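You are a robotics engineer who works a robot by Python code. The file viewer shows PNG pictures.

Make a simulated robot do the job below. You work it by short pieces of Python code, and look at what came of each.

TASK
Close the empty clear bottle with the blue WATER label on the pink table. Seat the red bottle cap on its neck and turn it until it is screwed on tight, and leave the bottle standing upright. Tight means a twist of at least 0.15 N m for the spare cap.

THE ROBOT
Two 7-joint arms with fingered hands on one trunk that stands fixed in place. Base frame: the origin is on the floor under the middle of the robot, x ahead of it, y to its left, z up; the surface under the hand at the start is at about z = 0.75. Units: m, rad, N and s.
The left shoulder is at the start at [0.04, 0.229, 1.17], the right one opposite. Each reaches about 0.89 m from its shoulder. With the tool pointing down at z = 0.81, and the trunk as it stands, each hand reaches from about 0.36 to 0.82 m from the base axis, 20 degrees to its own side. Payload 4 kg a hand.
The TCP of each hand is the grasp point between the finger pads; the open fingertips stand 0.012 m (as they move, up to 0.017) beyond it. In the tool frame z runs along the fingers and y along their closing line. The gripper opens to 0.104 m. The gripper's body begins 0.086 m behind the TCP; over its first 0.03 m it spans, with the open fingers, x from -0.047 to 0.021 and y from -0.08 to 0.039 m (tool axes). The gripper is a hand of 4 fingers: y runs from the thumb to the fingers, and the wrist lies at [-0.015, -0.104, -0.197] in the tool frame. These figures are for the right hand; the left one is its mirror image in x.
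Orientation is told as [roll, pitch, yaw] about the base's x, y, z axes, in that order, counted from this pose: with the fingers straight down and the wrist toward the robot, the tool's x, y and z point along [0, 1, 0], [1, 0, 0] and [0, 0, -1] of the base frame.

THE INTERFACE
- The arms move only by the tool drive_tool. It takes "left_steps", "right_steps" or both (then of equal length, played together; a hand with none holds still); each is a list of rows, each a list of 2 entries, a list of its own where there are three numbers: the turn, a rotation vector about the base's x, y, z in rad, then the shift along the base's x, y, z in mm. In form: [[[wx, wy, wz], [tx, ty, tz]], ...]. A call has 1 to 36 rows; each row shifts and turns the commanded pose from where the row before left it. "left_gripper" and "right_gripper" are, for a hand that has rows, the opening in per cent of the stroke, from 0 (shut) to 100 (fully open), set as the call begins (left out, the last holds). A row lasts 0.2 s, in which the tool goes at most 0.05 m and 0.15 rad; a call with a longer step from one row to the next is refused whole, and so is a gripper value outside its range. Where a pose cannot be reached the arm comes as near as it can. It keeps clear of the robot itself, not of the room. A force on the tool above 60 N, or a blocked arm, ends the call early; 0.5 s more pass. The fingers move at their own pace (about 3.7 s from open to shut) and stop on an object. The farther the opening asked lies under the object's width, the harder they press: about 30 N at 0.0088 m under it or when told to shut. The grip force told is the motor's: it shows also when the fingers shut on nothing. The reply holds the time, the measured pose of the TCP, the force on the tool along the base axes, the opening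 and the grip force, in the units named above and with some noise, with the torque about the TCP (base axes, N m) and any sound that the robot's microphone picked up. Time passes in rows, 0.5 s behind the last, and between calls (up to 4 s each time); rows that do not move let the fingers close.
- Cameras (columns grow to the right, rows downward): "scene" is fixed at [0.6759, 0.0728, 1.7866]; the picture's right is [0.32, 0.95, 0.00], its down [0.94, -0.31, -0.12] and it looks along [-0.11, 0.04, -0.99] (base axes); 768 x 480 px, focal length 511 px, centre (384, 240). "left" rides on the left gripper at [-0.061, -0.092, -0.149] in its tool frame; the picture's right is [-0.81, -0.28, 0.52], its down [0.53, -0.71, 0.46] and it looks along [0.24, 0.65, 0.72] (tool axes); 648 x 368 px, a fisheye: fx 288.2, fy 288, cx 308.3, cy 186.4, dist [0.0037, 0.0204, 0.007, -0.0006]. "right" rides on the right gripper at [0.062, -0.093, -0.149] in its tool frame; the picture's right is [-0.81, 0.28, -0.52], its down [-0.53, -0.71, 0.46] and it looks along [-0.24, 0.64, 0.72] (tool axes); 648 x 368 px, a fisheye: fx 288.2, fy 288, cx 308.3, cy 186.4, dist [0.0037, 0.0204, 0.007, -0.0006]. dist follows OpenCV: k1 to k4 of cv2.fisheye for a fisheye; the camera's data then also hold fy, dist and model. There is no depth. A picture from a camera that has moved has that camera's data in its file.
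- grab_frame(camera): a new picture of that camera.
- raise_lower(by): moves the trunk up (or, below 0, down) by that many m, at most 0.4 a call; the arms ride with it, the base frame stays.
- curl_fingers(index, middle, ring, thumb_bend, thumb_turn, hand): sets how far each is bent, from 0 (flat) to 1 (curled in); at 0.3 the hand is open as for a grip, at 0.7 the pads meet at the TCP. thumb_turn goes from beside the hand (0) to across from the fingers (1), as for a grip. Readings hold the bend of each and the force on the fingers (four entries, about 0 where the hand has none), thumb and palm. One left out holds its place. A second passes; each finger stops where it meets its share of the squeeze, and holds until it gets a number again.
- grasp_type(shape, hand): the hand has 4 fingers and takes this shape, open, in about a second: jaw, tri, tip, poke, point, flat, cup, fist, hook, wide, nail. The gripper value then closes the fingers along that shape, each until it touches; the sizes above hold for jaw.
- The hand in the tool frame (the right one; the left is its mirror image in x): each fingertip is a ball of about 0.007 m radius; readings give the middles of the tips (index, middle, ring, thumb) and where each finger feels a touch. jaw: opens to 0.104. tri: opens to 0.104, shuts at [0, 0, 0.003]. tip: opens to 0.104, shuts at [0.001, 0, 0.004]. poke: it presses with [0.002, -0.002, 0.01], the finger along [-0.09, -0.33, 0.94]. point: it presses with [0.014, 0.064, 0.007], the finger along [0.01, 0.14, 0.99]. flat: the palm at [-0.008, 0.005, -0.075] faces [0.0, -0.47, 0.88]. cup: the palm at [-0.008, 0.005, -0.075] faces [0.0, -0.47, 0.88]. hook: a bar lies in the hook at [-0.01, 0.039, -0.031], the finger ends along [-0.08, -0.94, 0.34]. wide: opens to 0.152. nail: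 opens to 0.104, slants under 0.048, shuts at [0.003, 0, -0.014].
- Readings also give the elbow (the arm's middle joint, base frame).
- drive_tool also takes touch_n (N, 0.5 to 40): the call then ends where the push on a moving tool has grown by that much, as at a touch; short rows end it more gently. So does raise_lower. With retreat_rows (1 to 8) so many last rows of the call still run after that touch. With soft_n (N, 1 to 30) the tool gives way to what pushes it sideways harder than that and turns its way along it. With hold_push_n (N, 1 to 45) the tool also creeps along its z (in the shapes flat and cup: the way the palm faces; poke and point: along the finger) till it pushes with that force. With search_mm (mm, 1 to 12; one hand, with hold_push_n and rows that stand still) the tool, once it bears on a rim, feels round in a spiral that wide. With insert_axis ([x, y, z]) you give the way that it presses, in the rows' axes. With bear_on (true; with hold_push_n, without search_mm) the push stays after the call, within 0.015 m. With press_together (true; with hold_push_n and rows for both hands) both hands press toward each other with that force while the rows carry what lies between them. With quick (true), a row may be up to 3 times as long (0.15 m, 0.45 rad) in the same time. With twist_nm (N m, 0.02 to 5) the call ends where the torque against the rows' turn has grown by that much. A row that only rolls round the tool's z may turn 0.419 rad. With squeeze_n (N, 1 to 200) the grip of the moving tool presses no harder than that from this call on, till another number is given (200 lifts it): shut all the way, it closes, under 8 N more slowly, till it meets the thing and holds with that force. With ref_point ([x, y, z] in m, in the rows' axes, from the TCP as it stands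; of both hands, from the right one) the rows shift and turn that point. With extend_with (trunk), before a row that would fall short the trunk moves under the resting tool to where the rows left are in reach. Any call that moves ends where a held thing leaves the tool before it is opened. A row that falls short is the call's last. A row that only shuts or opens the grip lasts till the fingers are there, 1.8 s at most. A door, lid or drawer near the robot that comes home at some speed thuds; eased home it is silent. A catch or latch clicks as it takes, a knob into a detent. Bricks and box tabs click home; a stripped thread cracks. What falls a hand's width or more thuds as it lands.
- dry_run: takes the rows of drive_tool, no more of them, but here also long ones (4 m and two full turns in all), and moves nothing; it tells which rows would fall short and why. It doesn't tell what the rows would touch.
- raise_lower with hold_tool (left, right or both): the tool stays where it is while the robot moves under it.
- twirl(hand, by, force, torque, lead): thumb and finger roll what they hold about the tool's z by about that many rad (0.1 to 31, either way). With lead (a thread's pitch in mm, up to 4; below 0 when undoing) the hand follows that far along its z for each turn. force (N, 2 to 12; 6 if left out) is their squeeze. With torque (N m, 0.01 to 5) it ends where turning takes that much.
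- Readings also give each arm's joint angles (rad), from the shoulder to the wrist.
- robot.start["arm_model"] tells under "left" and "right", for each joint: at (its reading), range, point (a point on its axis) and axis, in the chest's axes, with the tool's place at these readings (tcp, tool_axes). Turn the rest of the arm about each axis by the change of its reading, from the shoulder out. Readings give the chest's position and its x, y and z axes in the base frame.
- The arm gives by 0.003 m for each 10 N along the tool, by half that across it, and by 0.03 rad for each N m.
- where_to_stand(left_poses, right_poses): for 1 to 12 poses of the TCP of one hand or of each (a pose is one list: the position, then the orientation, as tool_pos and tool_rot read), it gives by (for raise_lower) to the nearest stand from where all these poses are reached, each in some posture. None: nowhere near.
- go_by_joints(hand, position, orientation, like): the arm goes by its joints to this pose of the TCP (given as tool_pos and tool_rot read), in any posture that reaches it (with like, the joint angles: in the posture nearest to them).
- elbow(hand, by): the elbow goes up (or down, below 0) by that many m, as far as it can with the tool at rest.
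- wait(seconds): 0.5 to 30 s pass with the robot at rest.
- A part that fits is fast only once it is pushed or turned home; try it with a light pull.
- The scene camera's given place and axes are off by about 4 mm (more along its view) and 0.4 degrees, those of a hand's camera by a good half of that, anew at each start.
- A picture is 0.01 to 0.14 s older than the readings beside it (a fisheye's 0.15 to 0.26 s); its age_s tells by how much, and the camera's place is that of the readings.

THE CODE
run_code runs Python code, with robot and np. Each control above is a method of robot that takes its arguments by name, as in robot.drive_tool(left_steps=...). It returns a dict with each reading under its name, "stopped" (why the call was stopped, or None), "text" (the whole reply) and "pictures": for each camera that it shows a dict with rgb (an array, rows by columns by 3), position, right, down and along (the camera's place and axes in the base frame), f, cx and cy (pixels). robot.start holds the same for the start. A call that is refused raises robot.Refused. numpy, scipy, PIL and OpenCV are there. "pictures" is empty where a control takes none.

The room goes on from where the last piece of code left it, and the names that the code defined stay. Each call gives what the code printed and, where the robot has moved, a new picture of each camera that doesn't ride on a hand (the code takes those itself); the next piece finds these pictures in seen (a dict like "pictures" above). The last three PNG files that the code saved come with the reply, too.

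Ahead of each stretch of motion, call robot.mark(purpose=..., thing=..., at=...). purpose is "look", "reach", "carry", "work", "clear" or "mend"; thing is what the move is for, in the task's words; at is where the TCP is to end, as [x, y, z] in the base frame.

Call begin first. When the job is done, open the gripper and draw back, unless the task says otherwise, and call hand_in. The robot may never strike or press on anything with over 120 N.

Request:
begin()

```text
The code runs in /workdir/runs/start0.
time_s: 0.0
left_tool_pos: [0.4203, 0.2829, 1.1703]
left_tool_rot: [0.0, 0.0, 0.0]
left_wrist_force: [0.3, 0.1, -1.1]
left_ft_torque: [-0.02, -0.01, -0.01]
left_width: 0.1036
left_grasp_force: 0.1
left_shape: jaw
left_bend: [0.3, 0.3, 0.3, 0.3, 0.97]
left_finger forces: [0.0, 0.0, 0.1, 0.1, 0.0, 0.0]
left_fingertips: [[-0.0067, 0.0577, 0.0034], [0.011, 0.0599, 0.0029], [0.0283, 0.0608, 0.0002], [-0.0003, -0.0587, 0.0017]]
left_joint angles: [-0.019, 2.108, 0.511, 2.274, 1.749, -1.133, 0.969]
left_elbow: [0.0693, 0.5179, 1.3615]
right_tool_pos: [0.5295, -0.1623, 1.1599]
right_tool_rot: [-0.003, -0.001, -0.001]
right_wrist_force: [0.5, 0.5, 0.4]
right_ft_torque: [0.0, 0.02, 0.0]
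right_width: 0.1036
right_grasp_force: 0.0
right_shape: jaw
right_bend: [0.3, 0.3, 0.3, 0.3, 0.97]
right_finger forces: [0.1, 0.0, 0.0, 0.1, 0.1, 0.0]
right_fingertips: [[0.0052, 0.0584, 0.0026], [-0.0113, 0.0598, 0.0031], [-0.0288, 0.0593, -0.0001], [-0.0002, -0.0585, 0.0021]]
right_joint angles: [1.957, 0.796, -1.447, 1.967, -1.775, 1.578, -1.983]
right_elbow: [0.2814, -0.4533, 1.2741]
trunk travel left (down, up): [-0.376, 0.131]
chest position: [0.0156, 0.0007, 1.17]
chest axes: [[0.9999, -0.0002, -0.0134], [0.0002, 1.0, 0.0], [0.0134, 0.0, 0.9999]]
at 0 s; pictures: scene
```

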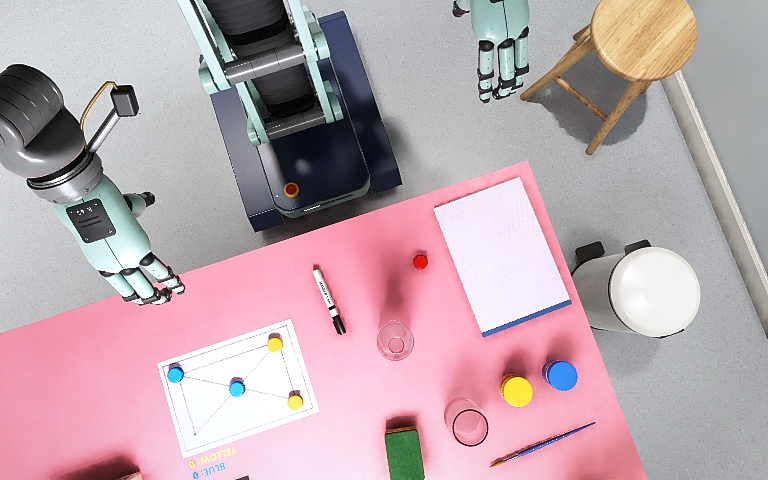

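```python
from PIL import Image
import cv2, json
print(robot.start.keys())
p=robot.start['pictures']['scene']
print({k:v for k,v in p.items() if k!='rgb'})
im=Image.fromarray(p['rgb'])
im.crop((340,220,520,460)).resize((900,1200),Image.LANCZOS).save('a.png')
l=robot.grab_frame(camera='left'); r=robot.grab_frame(camera='right')
print(l['text'])
Image.fromarray(l['pictures']['left']['rgb']).resize((1296,736),Image.LANCZOS).save('l.png')
Image.fromarray(r['pictures']['right']['rgb']).resize((1296,736),Image.LANCZOS).save('r.png')
print({k:v for k,v in l['pictures']['left'].items() if k!='rgb'})
print({k:v for k,v in r['pictures']['right'].items() if k!='rgb'})
print(robot.start['arm_model'])
```

```text
dict_keys(['stopped', 'text', 'time_s', 'left_tool_pos', 'left_tool_rot', 'left_wrist_force', 'left_ft_torque', 'left_width', 'left_grasp_force', 'left_shape', 'left_bend', 'left_finger forces', 'left_fingertips', 'left_joint angles', 'left_elbow', 'right_tool_pos', 'right_tool_rot', 'right_wrist_force', 'right_ft_torque', 'right_width', 'right_grasp_force', 'right_shape', 'right_bend', 'right_finger forces', 'right_fingertips', 'right_joint angles', 'right_elbow', 'trunk travel left (down, up)', 'chest position', 'chest axes', 'pictures', 'arm_model'])
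{'position': array([0.6759, 0.0728, 1.7866]), 'right': array([0.3165, 0.9486, 0.    ]), 'down': array([ 0.9421, -0.3143, -0.1168]), 'along': array([-0.1108,  0.037 , -0.9932]), 'f': 511.1, 'cx': 384.0, 'cy': 240.0, 'age_s': 0.109}
taken
{'position': array([0.3285, 0.2197, 1.3194]), 'right': array([-0.2739, -0.8096, -0.5192]), 'down': array([-0.7121,  0.5335, -0.4563]), 'along': array([ 0.6464,  0.2448, -0.7227]), 'f': 288.2, 'cx': 308.3, 'cy': 186.4, 'fy': 288.0, 'dist': array([ 0.0037,  0.0204,  0.007 , -0.0006]), 'model': 'fisheye', 'age_s': 0.188}
{'position': array([ 0.4356, -0.0997,  1.3082]), 'right': array([ 0.274 , -0.8099,  0.5187]), 'down': array([-0.7137, -0.5327, -0.4547]), 'along': array([ 0.6446, -0.2455, -0.724 ]), 'f': 288.2, 'cx': 308.3, 'cy': 186.4, 'fy': 288.0, 'dist': array([ 0.0037,  0.0204,  0.007 , -0.0006]), 'model': 'fisheye', 'age_s': 0.23}
{'left': {'at': [-0.01902, 2.10749, 0.51156, 2.27364, 1.74952, -1.1322, 0.96883], 'range': [[-1.15192, 2.96706], [-0.40143, 2.56563], [-2.56563, 2.56563], [0.03491, 2.51327], [-2.86234, 2.86234], [-2.00713, 2.00713], [-3.00197, 3.00197]], 'point': [[0.0243, 0.1579, 0.0007], [0.0243, 0.2289, 0.0007], [0.0246, 0.3177, 0.0535], [0.0519, 0.5174, 0.1895], [0.1363, 0.457, 0.2082], [0.279, 0.2969, 0.2054], [0.3133, 0.2969, 0.1624]], 'axis': [[0.0, -1.0, 0.0], [1.0, 0.0, -0.0056], [-0.0029, -0.8594, -0.5113], [0.4853, 0.4459, -0.7521], [-0.6653, 0.7464, 0.0133], [-0.6446, -0.5654, -0.5146], [-0.6235, -0.0007, 0.7818]], 'slides': [False, False, False, False, False, False, False], 'tcp': [0.3889, 0.2821, 0.011], 'tool_axes': [[0.0004, 1.0, 0.0012], [0.9996, -0.0004, 0.0275], [0.0275, 0.0012, -0.9996]]}, 'right': {'at': [1.95721, 0.79657, -1.4474, 1.96768, -1.77465, 1.5783, -1.98322], 'range': [[-1.15192, 2.96706], [-0.40143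, 2.56563], [-2.56563, 2.56563], [0.03491, 2.51327], [-2.86234, 2.86234], [-2.00713, 2.00713], [-3.00197, 3.00197]], 'point': [[0.0243, -0.1579, 0.0007], [0.0243, -0.2289, 0.0007], [0.0909, -0.3028, 0.0288], [0.2646, -0.4541, 0.1063], [0.321, -0.3735, 0.1442], [0.3875, -0.177, 0.1987], [0.4217, -0.1771, 0.1557]], 'axis': [[0.0, -1.0, 0.0], [0.3893, 0.0, -0.9211], [0.644, -0.715, 0.2722], [-0.4674, -0.086, 0.8798], [0.3096, 0.9163, 0.2541], [-0.7162, 0.4005, -0.5715], [0.6231, -0.0019, -0.7822]], 'slides': [False, False, False, False, False, False, False], 'tcp': [0.4972, -0.1624, 0.0043], 'tool_axes': [[0.0009, 1.0, -0.0018], [0.9996, -0.0008, 0.0269], [0.0269, -0.0018, -0.9996]]}}
at 0 s; pictures: a.png, l.png, r.png
```

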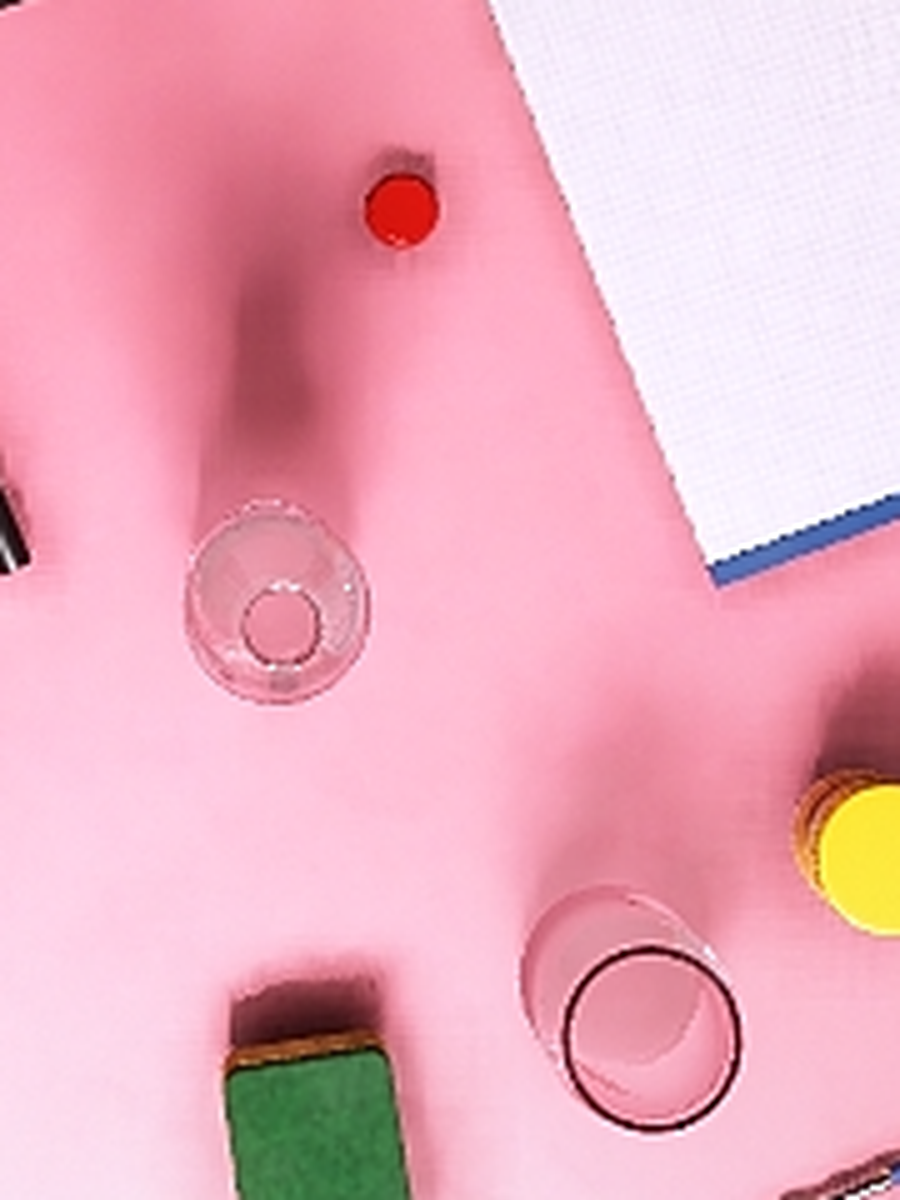

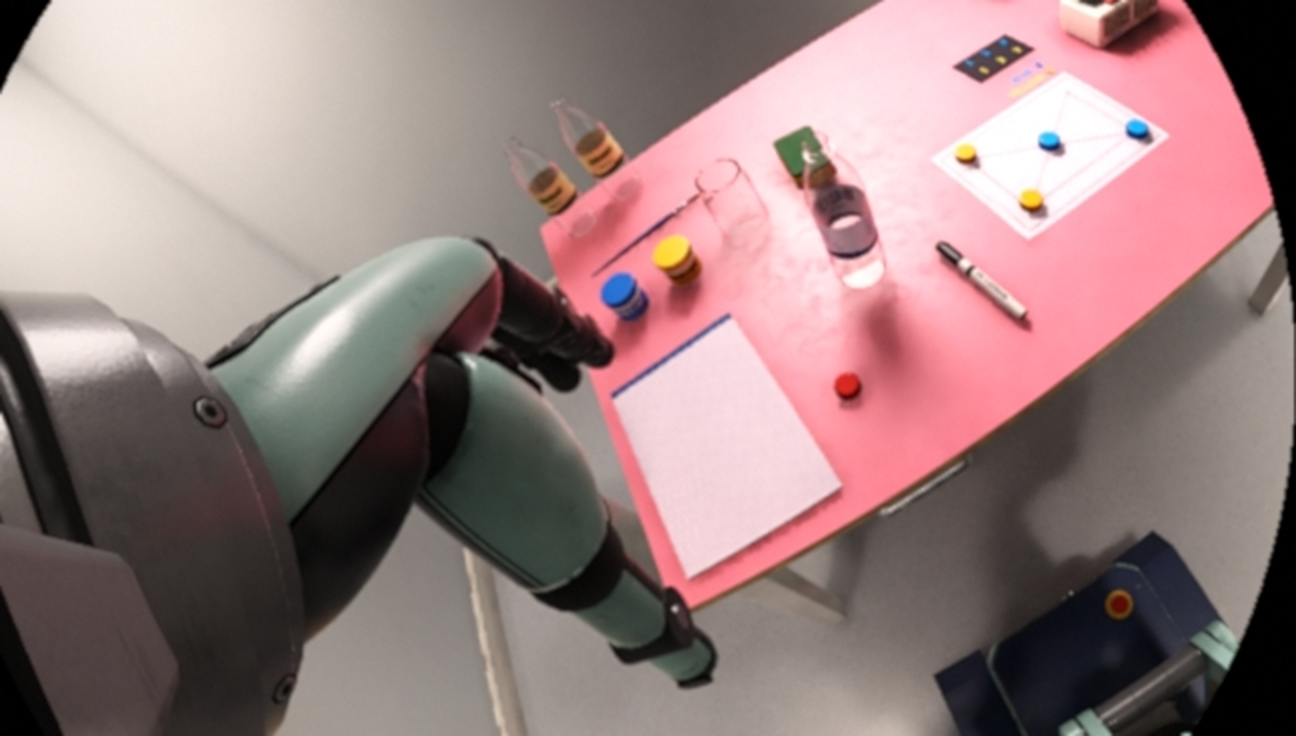

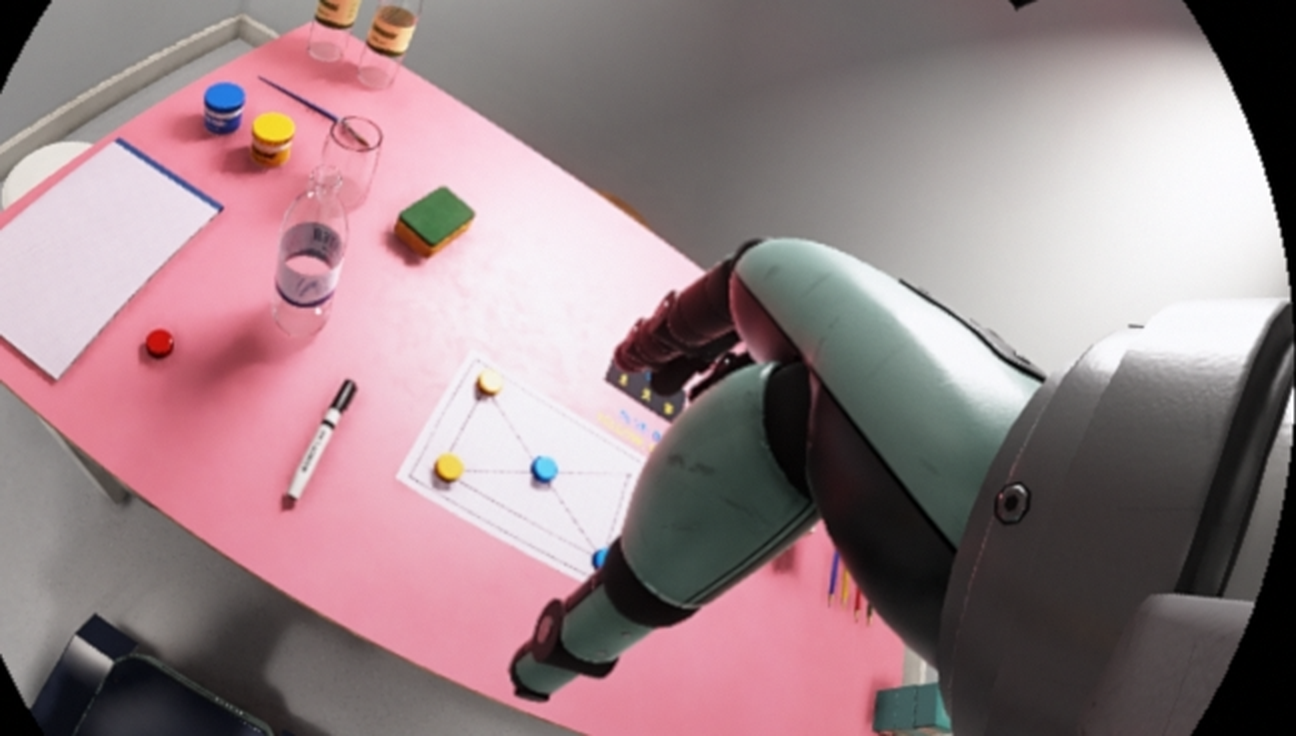

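```python
from scipy.spatial.transform import Rotation as Rot
from scipy.optimize import least_squares
def ray(p,u,v):
    if p.get('model')=='fisheye':
        K=np.array([[p['f'],0,p['cx']],[0,p['fy'],p['cy']],[0,0,1.]])
        x,y=cv2.fisheye.undistortPoints(np.array([[[u,v]]],float),K,np.array(p['dist'],float)).ravel()
    else:
        x=(u-p['cx'])/p['f']; y=(v-p['cy'])/p['f']
    d=np.array(p['right'])*x+np.array(p['down'])*y+np.array(p['along'])
    return np.array(p['position']),d/np.linalg.norm(d)
def proj(p,P):
    P=np.atleast_2d(P)-np.array(p['position'])
    X=P@np.array(p['right']);Y=P@np.array(p['down']);Z=P@np.array(p['along'])
    if p.get('model')=='fisheye':
        r=np.hypot(X,Y);th=np.arctan2(r,Z);k=p['dist']
        td=th*(1+k[0]*th**2+k[1]*th**4+k[2]*th**6+k[3]*th**8)
        return np.c_[p['cx']+p['f']*td*X/np.maximum(r,1e-9),p['cy']+p['fy']*td*Y/np.maximum(r,1e-9)]
    return np.c_[p['cx']+p['f']*X/Z,p['cy']+p['f']*Y/Z]
def onz(p,u,v,z):
    o,d=ray(p,u,v);return o+d*(z-o[2])/d[2]
def tri(obs):
    A=np.zeros((3,3));b=np.zeros(3)
    for p,u,v in obs:
        o,d=ray(p,u,v);M=np.eye(3)-np.outer(d,d);A+=M;b+=M@o
    P=np.linalg.solve(A,b)
    return P,[np.round(proj(p,P)[0]-[u,v],1) for p,u,v in obs]
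def crop(p,box,s,name,grid=True,pts=None):
    x0,y0,x1,y1=box
    a=np.array(Image.fromarray(p['rgb']).crop(box).resize(((x1-x0)*s,(y1-y0)*s),Image.BICUBIC))
    if grid:
        for x in range((x0//10+1)*10,x1,10):
            X=int((x-x0+0.5)*s);cv2.line(a,(X,0),(X,8),(0,0,0),1);cv2.putText(a,str(x),(X-12,20),0,0.4,(0,0,0),1)
        for y in range((y0//10+1)*10,y1,10):
            Y=int((y-y0+0.5)*s);cv2.line(a,(0,Y),(8,Y),(0,0,0),1);cv2.putText(a,str(y),(10,Y+4),0,0.4,(0,0,0),1)
    if pts is not None:
        for u,v in pts:
            cv2.circle(a,(int(round((u-x0+0.5)*s)),int(round((v-y0+0.5)*s))),1,(0,255,0),-1)
    Image.fromarray(a).save(name)
S0=robot.start['pictures']['scene'];L0=l['pictures']['left'];R0=r['pictures']['right']
crop(S0,(365,245,445,370),9,'a.png')
crop(L0,(385,55,465,210),7,'l.png')
crop(R0,(65,70,195,190),8,'r.png')
```

```text
at 0 s; pictures: a.png, l.png, r.png
```

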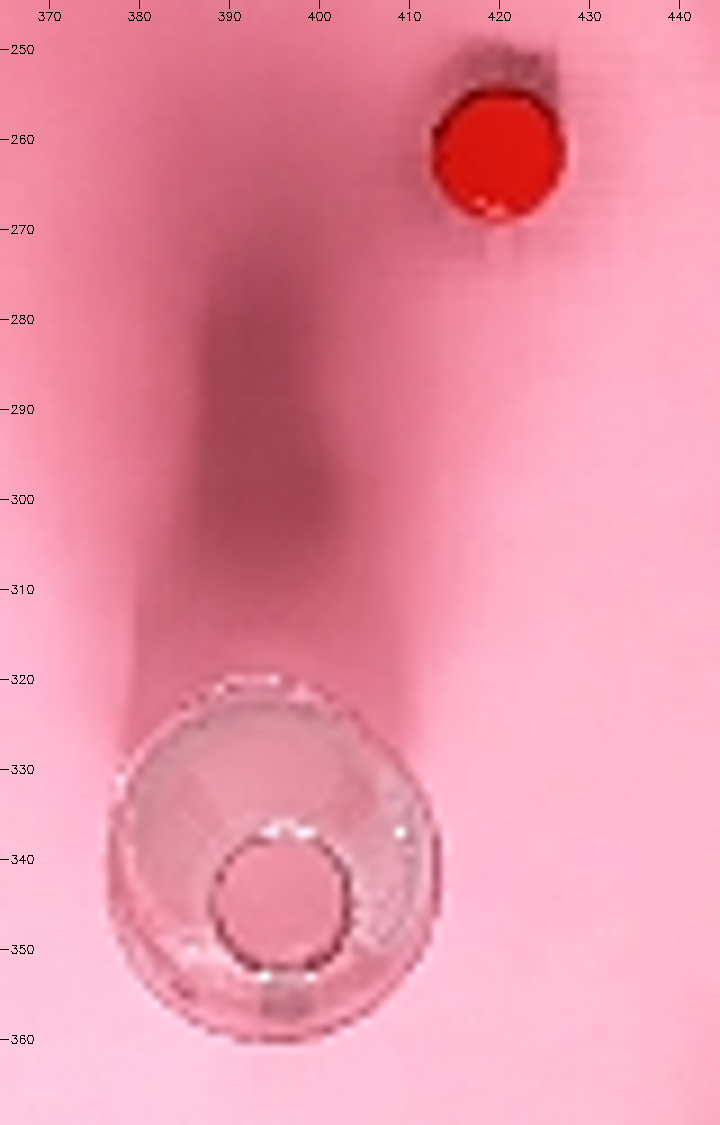

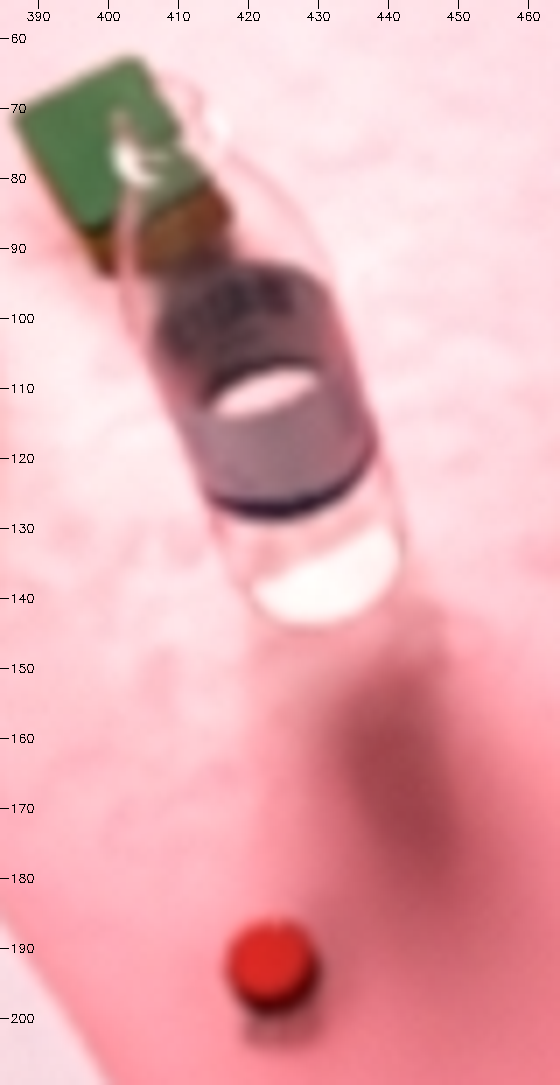

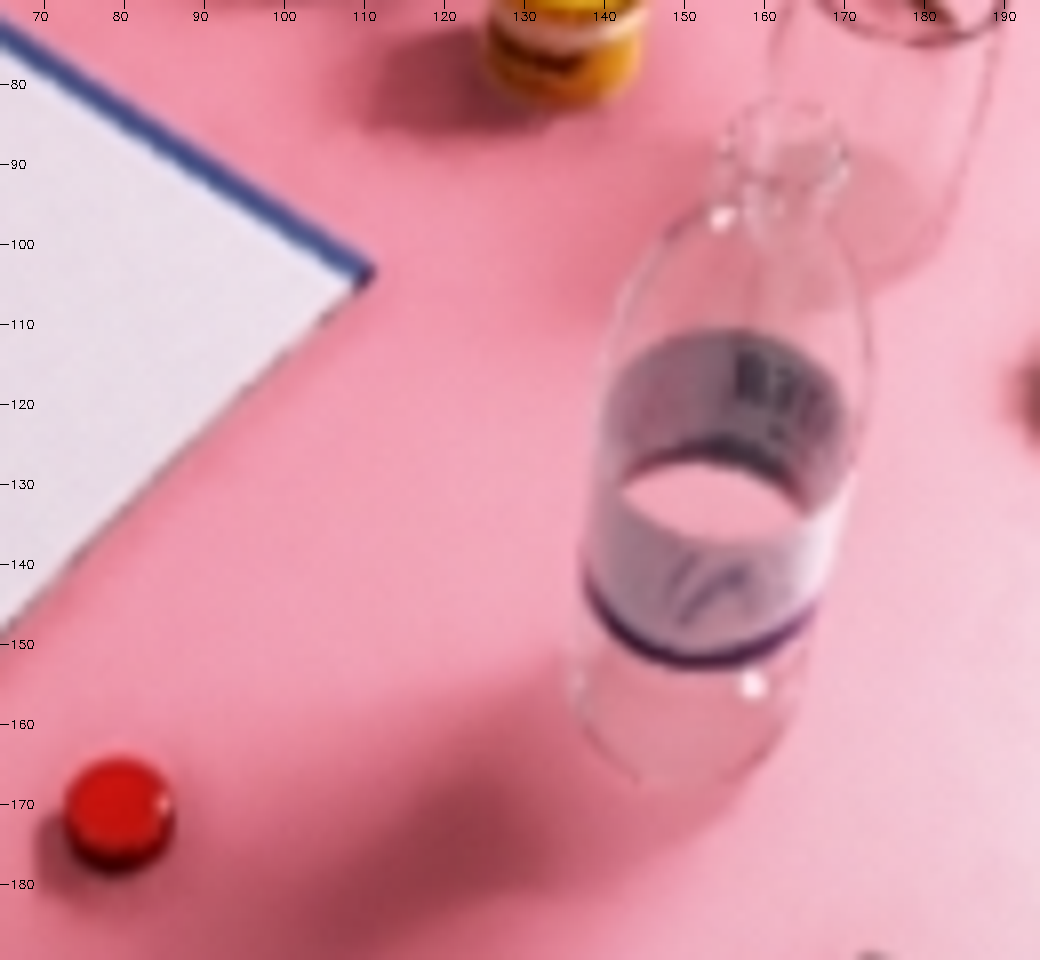

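```python
print('cap top',tri([(S0,420,261.7),(L0,423,191.3),(R0,79.5,170.0)]))
print('neck',tri([(S0,395.8,344.8),(L0,407,70),(R0,162.8,87.5)]))
print('base',tri([(S0,394,336),(L0,430.5,134),(R0,150,155)]))
# average several frames for less noise
def avg(cam,n=6):
    fs=[robot.grab_frame(camera=cam)['pictures'][cam] for _ in range(n)]
    q=dict(fs[-1]);q['rgb']=np.mean([f['rgb'].astype(float) for f in fs],0).round().astype(np.uint8)
    for k in ['position','right','down','along']: q[k]=np.mean([f[k] for f in fs],0)
    return q
S0=avg('scene');L0=avg('left');R0=avg('right')
crop(S0,(140,150,620,480),3,'a.png',False)
crop(L0,(290,30,610,300),4,'l.png',False)
crop(R0,(0,20,330,300),4,'r.png',False)
print(robot.grab_frame(camera='scene').keys())
```

```text
cap top (array([0.62593004, 0.16788873, 0.77038962]), [array([ 1.3, -0.8]), array([1.5, 0.3]), array([ 1., -1.])])
neck (array([0.7474131 , 0.07191364, 0.96836942]), [array([ 2. , -1.1]), array([1.5, 0.3]), array([ 1.7, -0.8])])
base (array([0.7480685 , 0.07248489, 0.76495257]), [array([ 1.4, -0.8]), array([0.8, 0.1]), array([ 1. , -0.3])])
dict_keys(['stopped', 'text', 'taken', 'pictures'])
at 0 s; pictures: a.png, l.png, r.png
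```

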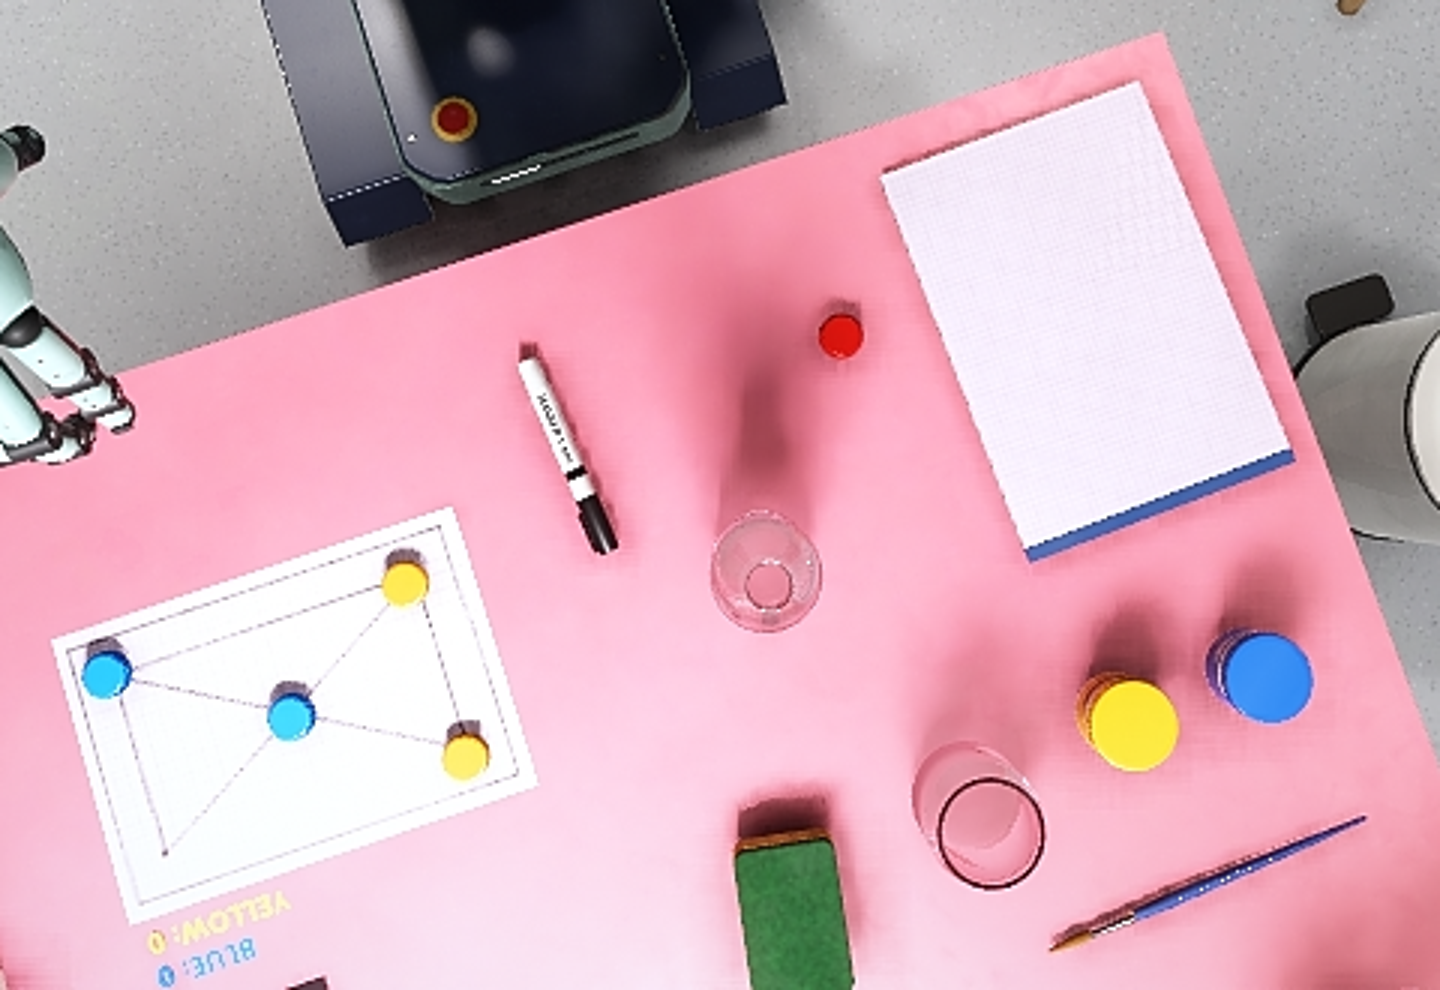

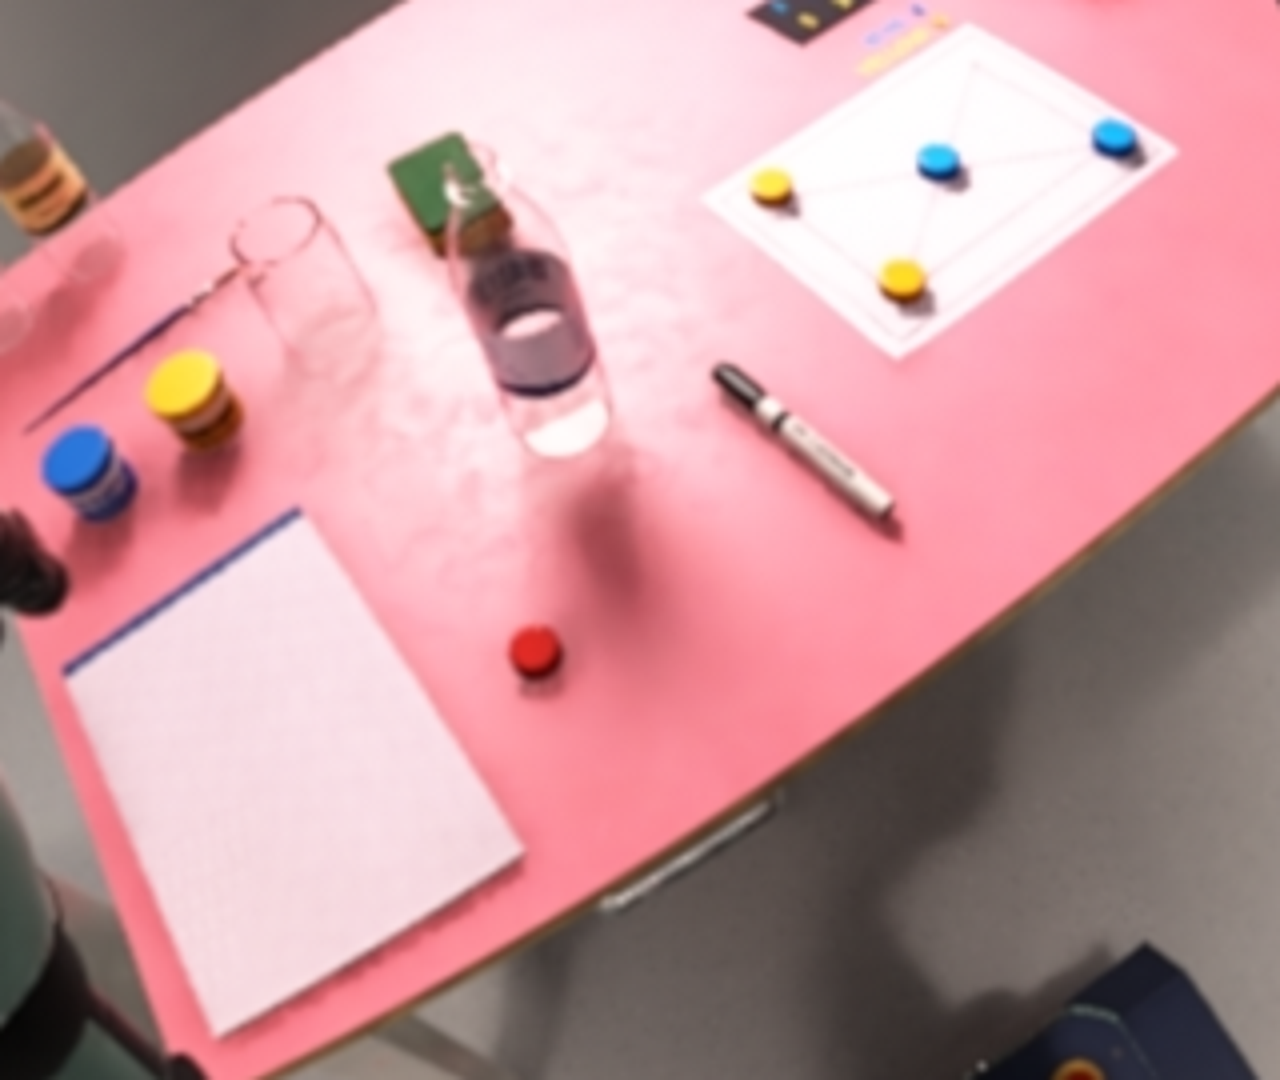

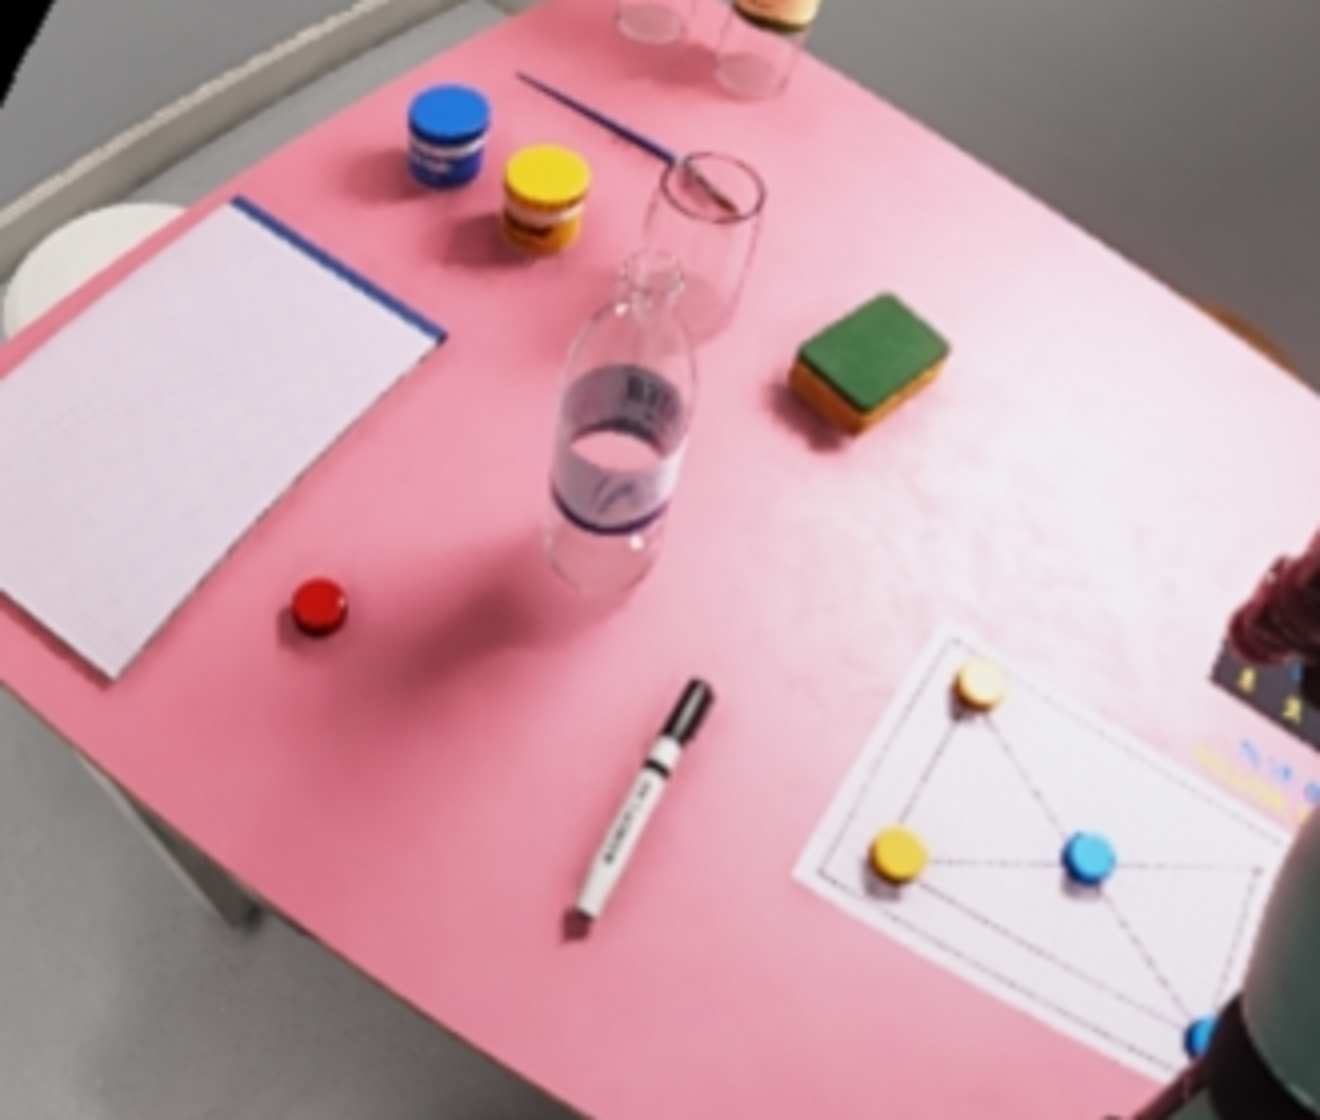

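```python
fS=lambda X,Y:(140+X/3-.5,150+Y/3-.5)
fL=lambda X,Y:(290+X/4-.5,30+Y/4-.5)
fR=lambda X,Y:(X/4-.5,20+Y/4-.5)
raw={'pA':((453,507),(897,358),(794,876)),'pB':((538,786),(703,199),(947,620)),'pC':((52,639),(1180,152),None),'pD':((131,923),(968,24),None),
'y1':((405,583),(902,277),(899,853)),'y2':((465,757),(771,184),(980,683)),'b1':((291,718),(938,159),(1090,856)),'b2':((106,676),(1114,135),None),
'cap':((841,337),(534,648),(320,603)),'yj':((1135,725),(184,382),(547,173)),'bj':((1268,677),(78,457),(449,110)),
'n1':((882,175),(524,853),(114,679)),'n2':((1030,562),(299,507),(448,337)),'n3':((1295,461),(61,669),(238,196)),'n4':((1139,81),(217,1036),None),
'br':((1366,818),(25,432),(516,74)),'gl':((991,833),(275,231),(714,186))}
OBS=[]
for k,(a,b,c) in raw.items():
    OBS.append((k,'scene',S0,fS(*a)));OBS.append((k,'left',L0,fL(*b)))
    if c:OBS.append((k,'right',R0,fR(*c)))
OBS+= [('neck','scene',S0,(395.8,344.8)),('neck','left',L0,(407,70)),('neck','right',R0,(162.8,87.5))]
def corr(p,c):
    M=np.c_[p['right'],p['down'],p['along']]
    U,_,Vt=np.linalg.svd(M);M=U@Vt
    M2=M@Rot.from_rotvec(c[3:]).as_matrix()
    q=dict(p);q['position']=p['position']+M@c[:3];q['right'],q['down'],q['along']=M2.T
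    return q
def bundle(OBS,verbose=True):
    names=sorted({o[0] for o in OBS});cams=['scene','left','right']
    P0=[tri([(o[2],*o[3]) for o in OBS if o[0]==n])[0] for n in names]
    sig=np.r_[[.003,.003,.005]+[.005]*3,[.0017,.0017,.003]+[.003]*3,[.0017,.0017,.003]+[.003]*3]
    def res(x):
        C=x[:18].reshape(3,6);P=x[18:].reshape(-1,3);r=[x[:18]/sig]
        for n,c,p,uv in OBS:
            r.append((proj(corr(p,C[cams.index(c)]),P[names.index(n)])[0]-uv)/0.5)
        zs=np.array([P[names.index(n)][2] for n in ['pA','pB','pC','pD']]);r.append((zs-zs.mean())/0.0003)
        return np.concatenate(r)
    s=least_squares(res,np.r_[np.zeros(18),np.ravel(P0)],x_scale=0.001,loss='soft_l1',f_scale=2)
    cov=np.linalg.inv(s.jac.T@s.jac);sd=np.sqrt(np.diag(cov))
    C=dict(zip(cams,s.x[:18].reshape(3,6)));P=dict(zip(names,s.x[18:].reshape(-1,3)))
    if verbose:
        print('rms',np.sqrt(np.mean(s.fun[18:]**2))*.5)
        for c in cams:print(c,np.round(C[c]*1000,1))
        for i,n in enumerate(names):print(n,np.round(P[n],4),np.round(sd[18+3*i:21+3*i]*1000,1))
    return C,P
C,P=bundle(OBS)
```

```text
rms 0.16401813385015385
scene [ 1.9  0.1  6.7 -0.7  2.9 -0.4]
left [ 0.4  1.1 -2.1 -1.4  0.7  3.1]
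right [ 1.4 -0.9  0.8  2.   2.3 -0.1]
b1 [ 0.7489 -0.247   0.7636] [4.  3.4 6.2]
b2 [ 0.6856 -0.3534  0.7631] [3.6 4.3 6.4]
bj [0.9138 0.3477 0.8071] [5.2 3.2 5.8]
br [1.029  0.39   0.7581] [6.5 3.8 6.6]
cap [0.6282 0.1696 0.7638] [3.  2.1 5.8]
gl [0.9345 0.1501 0.8539] [5.2 2.1 5.2]
n1 [0.5335 0.231  0.7587] [2.5 2.3 5.9]
n2 [0.8076 0.2395 0.7576] [4.4 2.5 6.1]
n3 [0.8005 0.4275 0.7609] [4.5 3.8 6.3]
n4 [0.5273 0.4178 0.7608] [2.7 3.8 7. ]
neck [0.7487 0.0726 0.967 ] [3.4 1.7 3.8]
pA [ 0.6536 -0.111   0.7543] [3.2 2.4 6. ]
pB [ 0.8409 -0.1113  0.7542] [4.7 2.6 6. ]
pC [ 0.6517 -0.384   0.7543] [3.4 4.4 6. ]
pD [ 0.84   -0.3838  0.7543] [4.7 4.5 6. ]
y1 [ 0.6903 -0.152   0.7658] [3.5 2.7 6. ]
y2 [ 0.8075 -0.1471  0.7658] [4.4 2.8 6.1]
yj [0.9148 0.2592 0.807 ] [5.2 2.7 5.7]
at 0 s; pictures: none, as the robot has not moved
```

```python
RT0=np.array([[0,1,0],[1,0,0],[0,0,-1.]]).T
def Rof(rpy): return Rot.from_euler('xyz',rpy).as_matrix()@RT0
def rpy(R): return Rot.from_matrix(R@RT0.T).as_euler('xyz')
def side(az,tilt):
    az=np.radians(az);t=np.radians(tilt)
    z=np.array([np.cos(az)*np.cos(t),np.sin(az)*np.cos(t),-np.sin(t)]);y=np.array([np.sin(az),-np.cos(az),0]);return np.c_[np.cross(y,z),y,z]
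st=robot.start
B=np.array([0.750,0.0726,0.85])
for az in (50,60,70,80):
  for tilt in (0,15,25):
    R=side(az,tilt)
    w=Rot.from_matrix(R@Rof(st['right_tool_rot']).T).as_rotvec()
    pre=B-0.09*R[:,2]
    d=robot.dry_run(right_steps=[[w.tolist(),((pre-st['right_tool_pos'])*1000).tolist()],[[0,0,0],((B-pre)*1000).tolist()]])
    print(az,tilt,d['text'][:400])
print(d.keys())
for yaw in (-60,-40,-20,0,20,40):
    print(yaw,robot.where_to_stand(left_poses=[[0.628,0.17,0.767,0,0,np.radians(yaw)],[0.75,0.0726,0.98,0,0,np.radians(yaw)]],right_poses=[[*B,*rpy(side(65,10))]]*2)['text'])
```

```text
50 0 right hand would fall short: row 1, 2 (row 1: joint 5 at its end (1 is at the shoulder); short by 0.158 m and 0.681 rad; another posture of the arm reaches the last pose; with extend_with the robot looks for a place from which the rows are in reach)
right fingertips at the last pose, as now bent (base frame): [[0.794, 0.037, 0.857], [0.795, 0.037, 0.84], [0.792, 0.034, 0.823], [0.703, 0.112, 0.851
50 15 right hand would fall short: row 1, 2 (row 1: joint 5 at its end (1 is at the shoulder); short by 0.121 m and 0.471 rad; another posture of the arm reaches the last pose; with extend_with the robot looks for a place from which the rows are in reach)
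right fingertips at the last pose, as now bent (base frame): [[0.795, 0.038, 0.856], [0.793, 0.035, 0.839], [0.788, 0.029, 0.824], [0.703, 0.112, 0.85
50 25 right hand would fall short: row 1, 2 (row 1: joint 5 at its end (1 is at the shoulder); short by 0.077 m and 0.279 rad; another posture of the arm reaches the last pose; with extend_with the robot looks for a place from which the rows are in reach)
right fingertips at the last pose, as now bent (base frame): [[0.795, 0.039, 0.855], [0.792, 0.034, 0.839], [0.785, 0.025, 0.825], [0.703, 0.112, 0.85
60 0 every row is in reach
right fingertips at the last pose, as now bent (base frame): [[0.799, 0.046, 0.857], [0.8, 0.046, 0.84], [0.798, 0.043, 0.823], [0.697, 0.104, 0.851]]
60 15 every row is in reach
right fingertips at the last pose, as now bent (base frame): [[0.8, 0.047, 0.856], [0.799, 0.044, 0.839], [0.795, 0.036, 0.824], [0.697, 0.103, 0.85]]
60 25 right hand would fall short: row 1, 2 (row 1: joint 5 at its end (1 is at the shoulder); short by 0.055 m and 0.192 rad; another posture of the arm reaches the last pose; with extend_with the robot looks for a place from which the rows are in reach)
right fingertips at the last pose, as now bent (base frame): [[0.8, 0.048, 0.855], [0.798, 0.042, 0.839], [0.792, 0.032, 0.825], [0.697, 0.103, 0.85]]
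70 0 every row is in reach
right fingertips at the last pose, as now bent (base frame): [[0.803, 0.055, 0.857], [0.804, 0.056, 0.84], [0.803, 0.052, 0.823], [0.693, 0.094, 0.851]]
70 15 every row is in reach
right fingertips at the last pose, as now bent (base frame): [[0.803, 0.057, 0.856], [0.803, 0.053, 0.839], [0.8, 0.045, 0.824], [0.692, 0.094, 0.85]]
70 25 every row is in reach
right fingertips at the last pose, as now bent (base frame): [[0.804, 0.057, 0.855], [0.802, 0.051, 0.839], [0.799, 0.041, 0.825], [0.692, 0.094, 0.85]]
80 0 right hand would fall short: row 2 (row 2: the arm is stretched; short by 0.03 m and 0.0 rad; the last pose is in reach with the trunk moved by -0.15 m; with extend_with the robot looks for a place from which the rows are in reach)
right fingertips at the last pose, as now bent (base frame): [[0.805, 0.065, 0.857], [0.806, 0.066, 0.84], [0.805, 0.062, 0.823], [0.69, 0.084, 0.851]]
80 15 every row is in reach
right fingertips at the last pose, as now bent (base frame): [[0.805, 0.067, 0.856], [0.806, 0.063, 0.839], [0.804, 0.055, 0.824], [0.69, 0.084, 0.85]]
80 25 every row is in reach
right fingertips at the last pose, as now bent (base frame): [[0.805, 0.067, 0.855], [0.805, 0.061, 0.839], [0.803, 0.05, 0.825], [0.689, 0.084, 0.85]]
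dict_keys(['stopped', 'text', 'every row is in reach', 'right fingertips at the last pose, as now bent (base frame)', 'pictures'])
-60 by: None
-40 by: None
-20 by: None
0 by: None
20 by: None
40 by: None
at 0 s; pictures: scene
```

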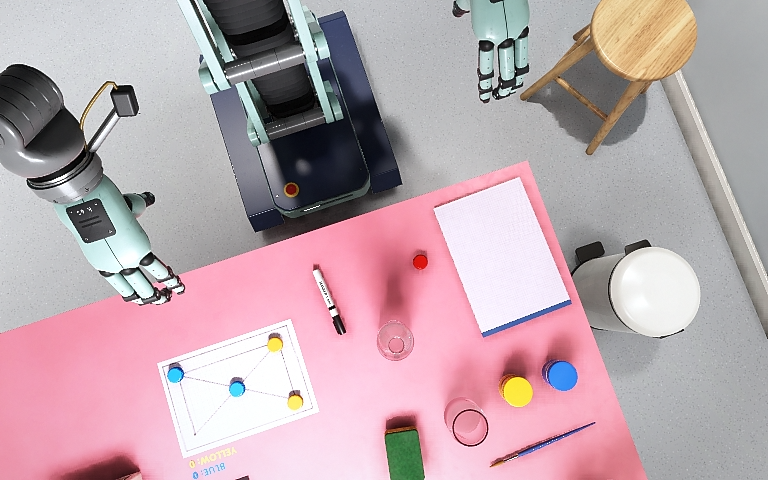

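```python
for yaw in (-90,-60,-40,-20,0,20,40):
    y=np.radians(yaw)
    print(yaw,robot.where_to_stand(left_poses=[[0.628,0.17,0.767,0,0,y]])['text'],robot.where_to_stand(left_poses=[[0.75,0.0726,0.98,0,0,y]])['text'],
      robot.where_to_stand(left_poses=[[0.75,0.0726,0.98,0,0,y]],right_poses=[[*B,*rpy(side(70,10))]])['text'])
    d=robot.dry_run(left_steps=[[[0,0,y],((np.array([0.628,0.17,0.86])-st['left_tool_pos'])*1000).tolist()],[[0,0,0],[0,0,-93]],[[0,0,0],[0,0,250]],[[0,0,0],[122,-97,0]],[[0,0,0],[0,0,-40]],[[0,0,-0.5],[0,0,0]]])
    print('   ',d['text'].split('\n')[0])
print(robot.where_to_stand(right_poses=[[*B,*rpy(side(70,10))]])['text'])
AM=st['arm_model']
def fk(h,q,chest=None,cax=None):
    m=AM[h];T=np.eye(4);pts=[]
    for i in range(7):
        a=np.array(m['axis'][i]);a/=np.linalg.norm(a);p=np.array(m['point'][i])
        pts.append((T@np.r_[p,1])[:3])
        Ri=Rot.from_rotvec(a*(q[i]-m['at'][i])).as_matrix();Ti=np.eye(4);Ti[:3,:3]=Ri;Ti[:3,3]=p-Ri@p;T=T@Ti
    tcp=(T@np.r_[m['tcp'],1])[:3];R=T[:3,:3]@np.array(m['tool_axes']).T
    ch=np.array(st['chest position'] if chest is None else chest);A=np.array(st['chest axes'] if cax is None else cax).T
    return ch+A@tcp,A@R,ch+np.array(pts)@A.T
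for h in ('left','right'):
    t,R,pts=fk(h,st[h+'_joint angles']);print(t,np.round(rpy(R),3));print(np.round(pts,3))
```

```text
-90 by: -0.2 by: None by: None
    left hand would fall short: row 1, 2, 3, 4, 5, 6 (row 1: joint 1, 2, 5 at its end (1 is at the shoulder); short by 0.068 m and 0.279 rad; no clear posture reaches the last pose from here; with extend_with the robot looks for a place from which the rows are in reach)
-60 by: -0.2 by: None by: None
    left hand would fall short: row 1, 2, 3, 4, 5, 6 (row 1: joint 1, 2 at its end (1 is at the shoulder); short by 0.042 m and 0.105 rad; no clear posture reaches the last pose from here; with extend_with the robot looks for a place from which the rows are in reach)
-40 by: -0.1 by: None by: None
    left hand would fall short: row 1, 2, 3, 4, 5, 6 (row 1: joint 1, 2 at its end (1 is at the shoulder); short by 0.033 m and 0.052 rad; no clear posture reaches the last pose from here; it does with the tool turned by [0.192, -0.489, 0.0] rad about the base axes; with extend_with the robot looks for a place from which the rows are in reach)
-20 by: -0.1 by: 0.0 by: None
    left hand would fall short: row 1, 2, 3, 4, 5, 6 (row 1: joint 1, 2 at its end (1 is at the shoulder); short by 0.034 m and 0.035 rad; another posture of the arm reaches the last pose; with extend_with the robot looks for a place from which the rows are in reach)
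0 by: 0.0 by: 0.0 by: None
    left hand would fall short: row 1, 2, 3, 4, 5, 6 (row 1: joint 1, 2 at its end (1 is at the shoulder); short by 0.049 m and 0.0 rad; another posture of the arm reaches the last pose; with extend_with the robot looks for a place from which the rows are in reach)
20 by: 0.0 by: None by: None
    left hand would fall short: row 1, 2, 3, 4, 5, 6 (row 1: joint 1, 2 at its end (1 is at the shoulder); short by 0.071 m and 0.052 rad; another posture of the arm reaches the last pose; with extend_with the robot looks for a place from which the rows are in reach)
40 by: -0.1 by: None by: None
    left hand would fall short: row 1, 2, 3, 4, 5, 6 (row 1: joint 1, 2 at its end (1 is at the shoulder); short by 0.096 m and 0.175 rad; another posture of the arm reaches the last pose; with extend_with the robot looks for a place from which the rows are in reach)
by: -0.3
[0.40455425 0.28296638 1.17553502] [ 0.003 -0.013 -0.   ]
[[0.04  0.159 1.17 ]
 [0.04  0.23  1.17 ]
 [0.041 0.318 1.223]
 [0.07  0.518 1.359]
 [0.155 0.458 1.376]
 [0.297 0.297 1.371]
 [0.331 0.298 1.328]]
[ 0.51299084 -0.16156906  1.16780363] [-0.001 -0.014 -0.001]
[[ 0.04  -0.157  1.17 ]
 [ 0.04  -0.228  1.17 ]
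 [ 0.107 -0.302  1.198]
 [ 0.282 -0.453  1.273]
 [ 0.339 -0.373  1.31 ]
 [ 0.406 -0.176  1.364]
 [ 0.439 -0.176  1.32 ]]
at 0 s; pictures: scene
```

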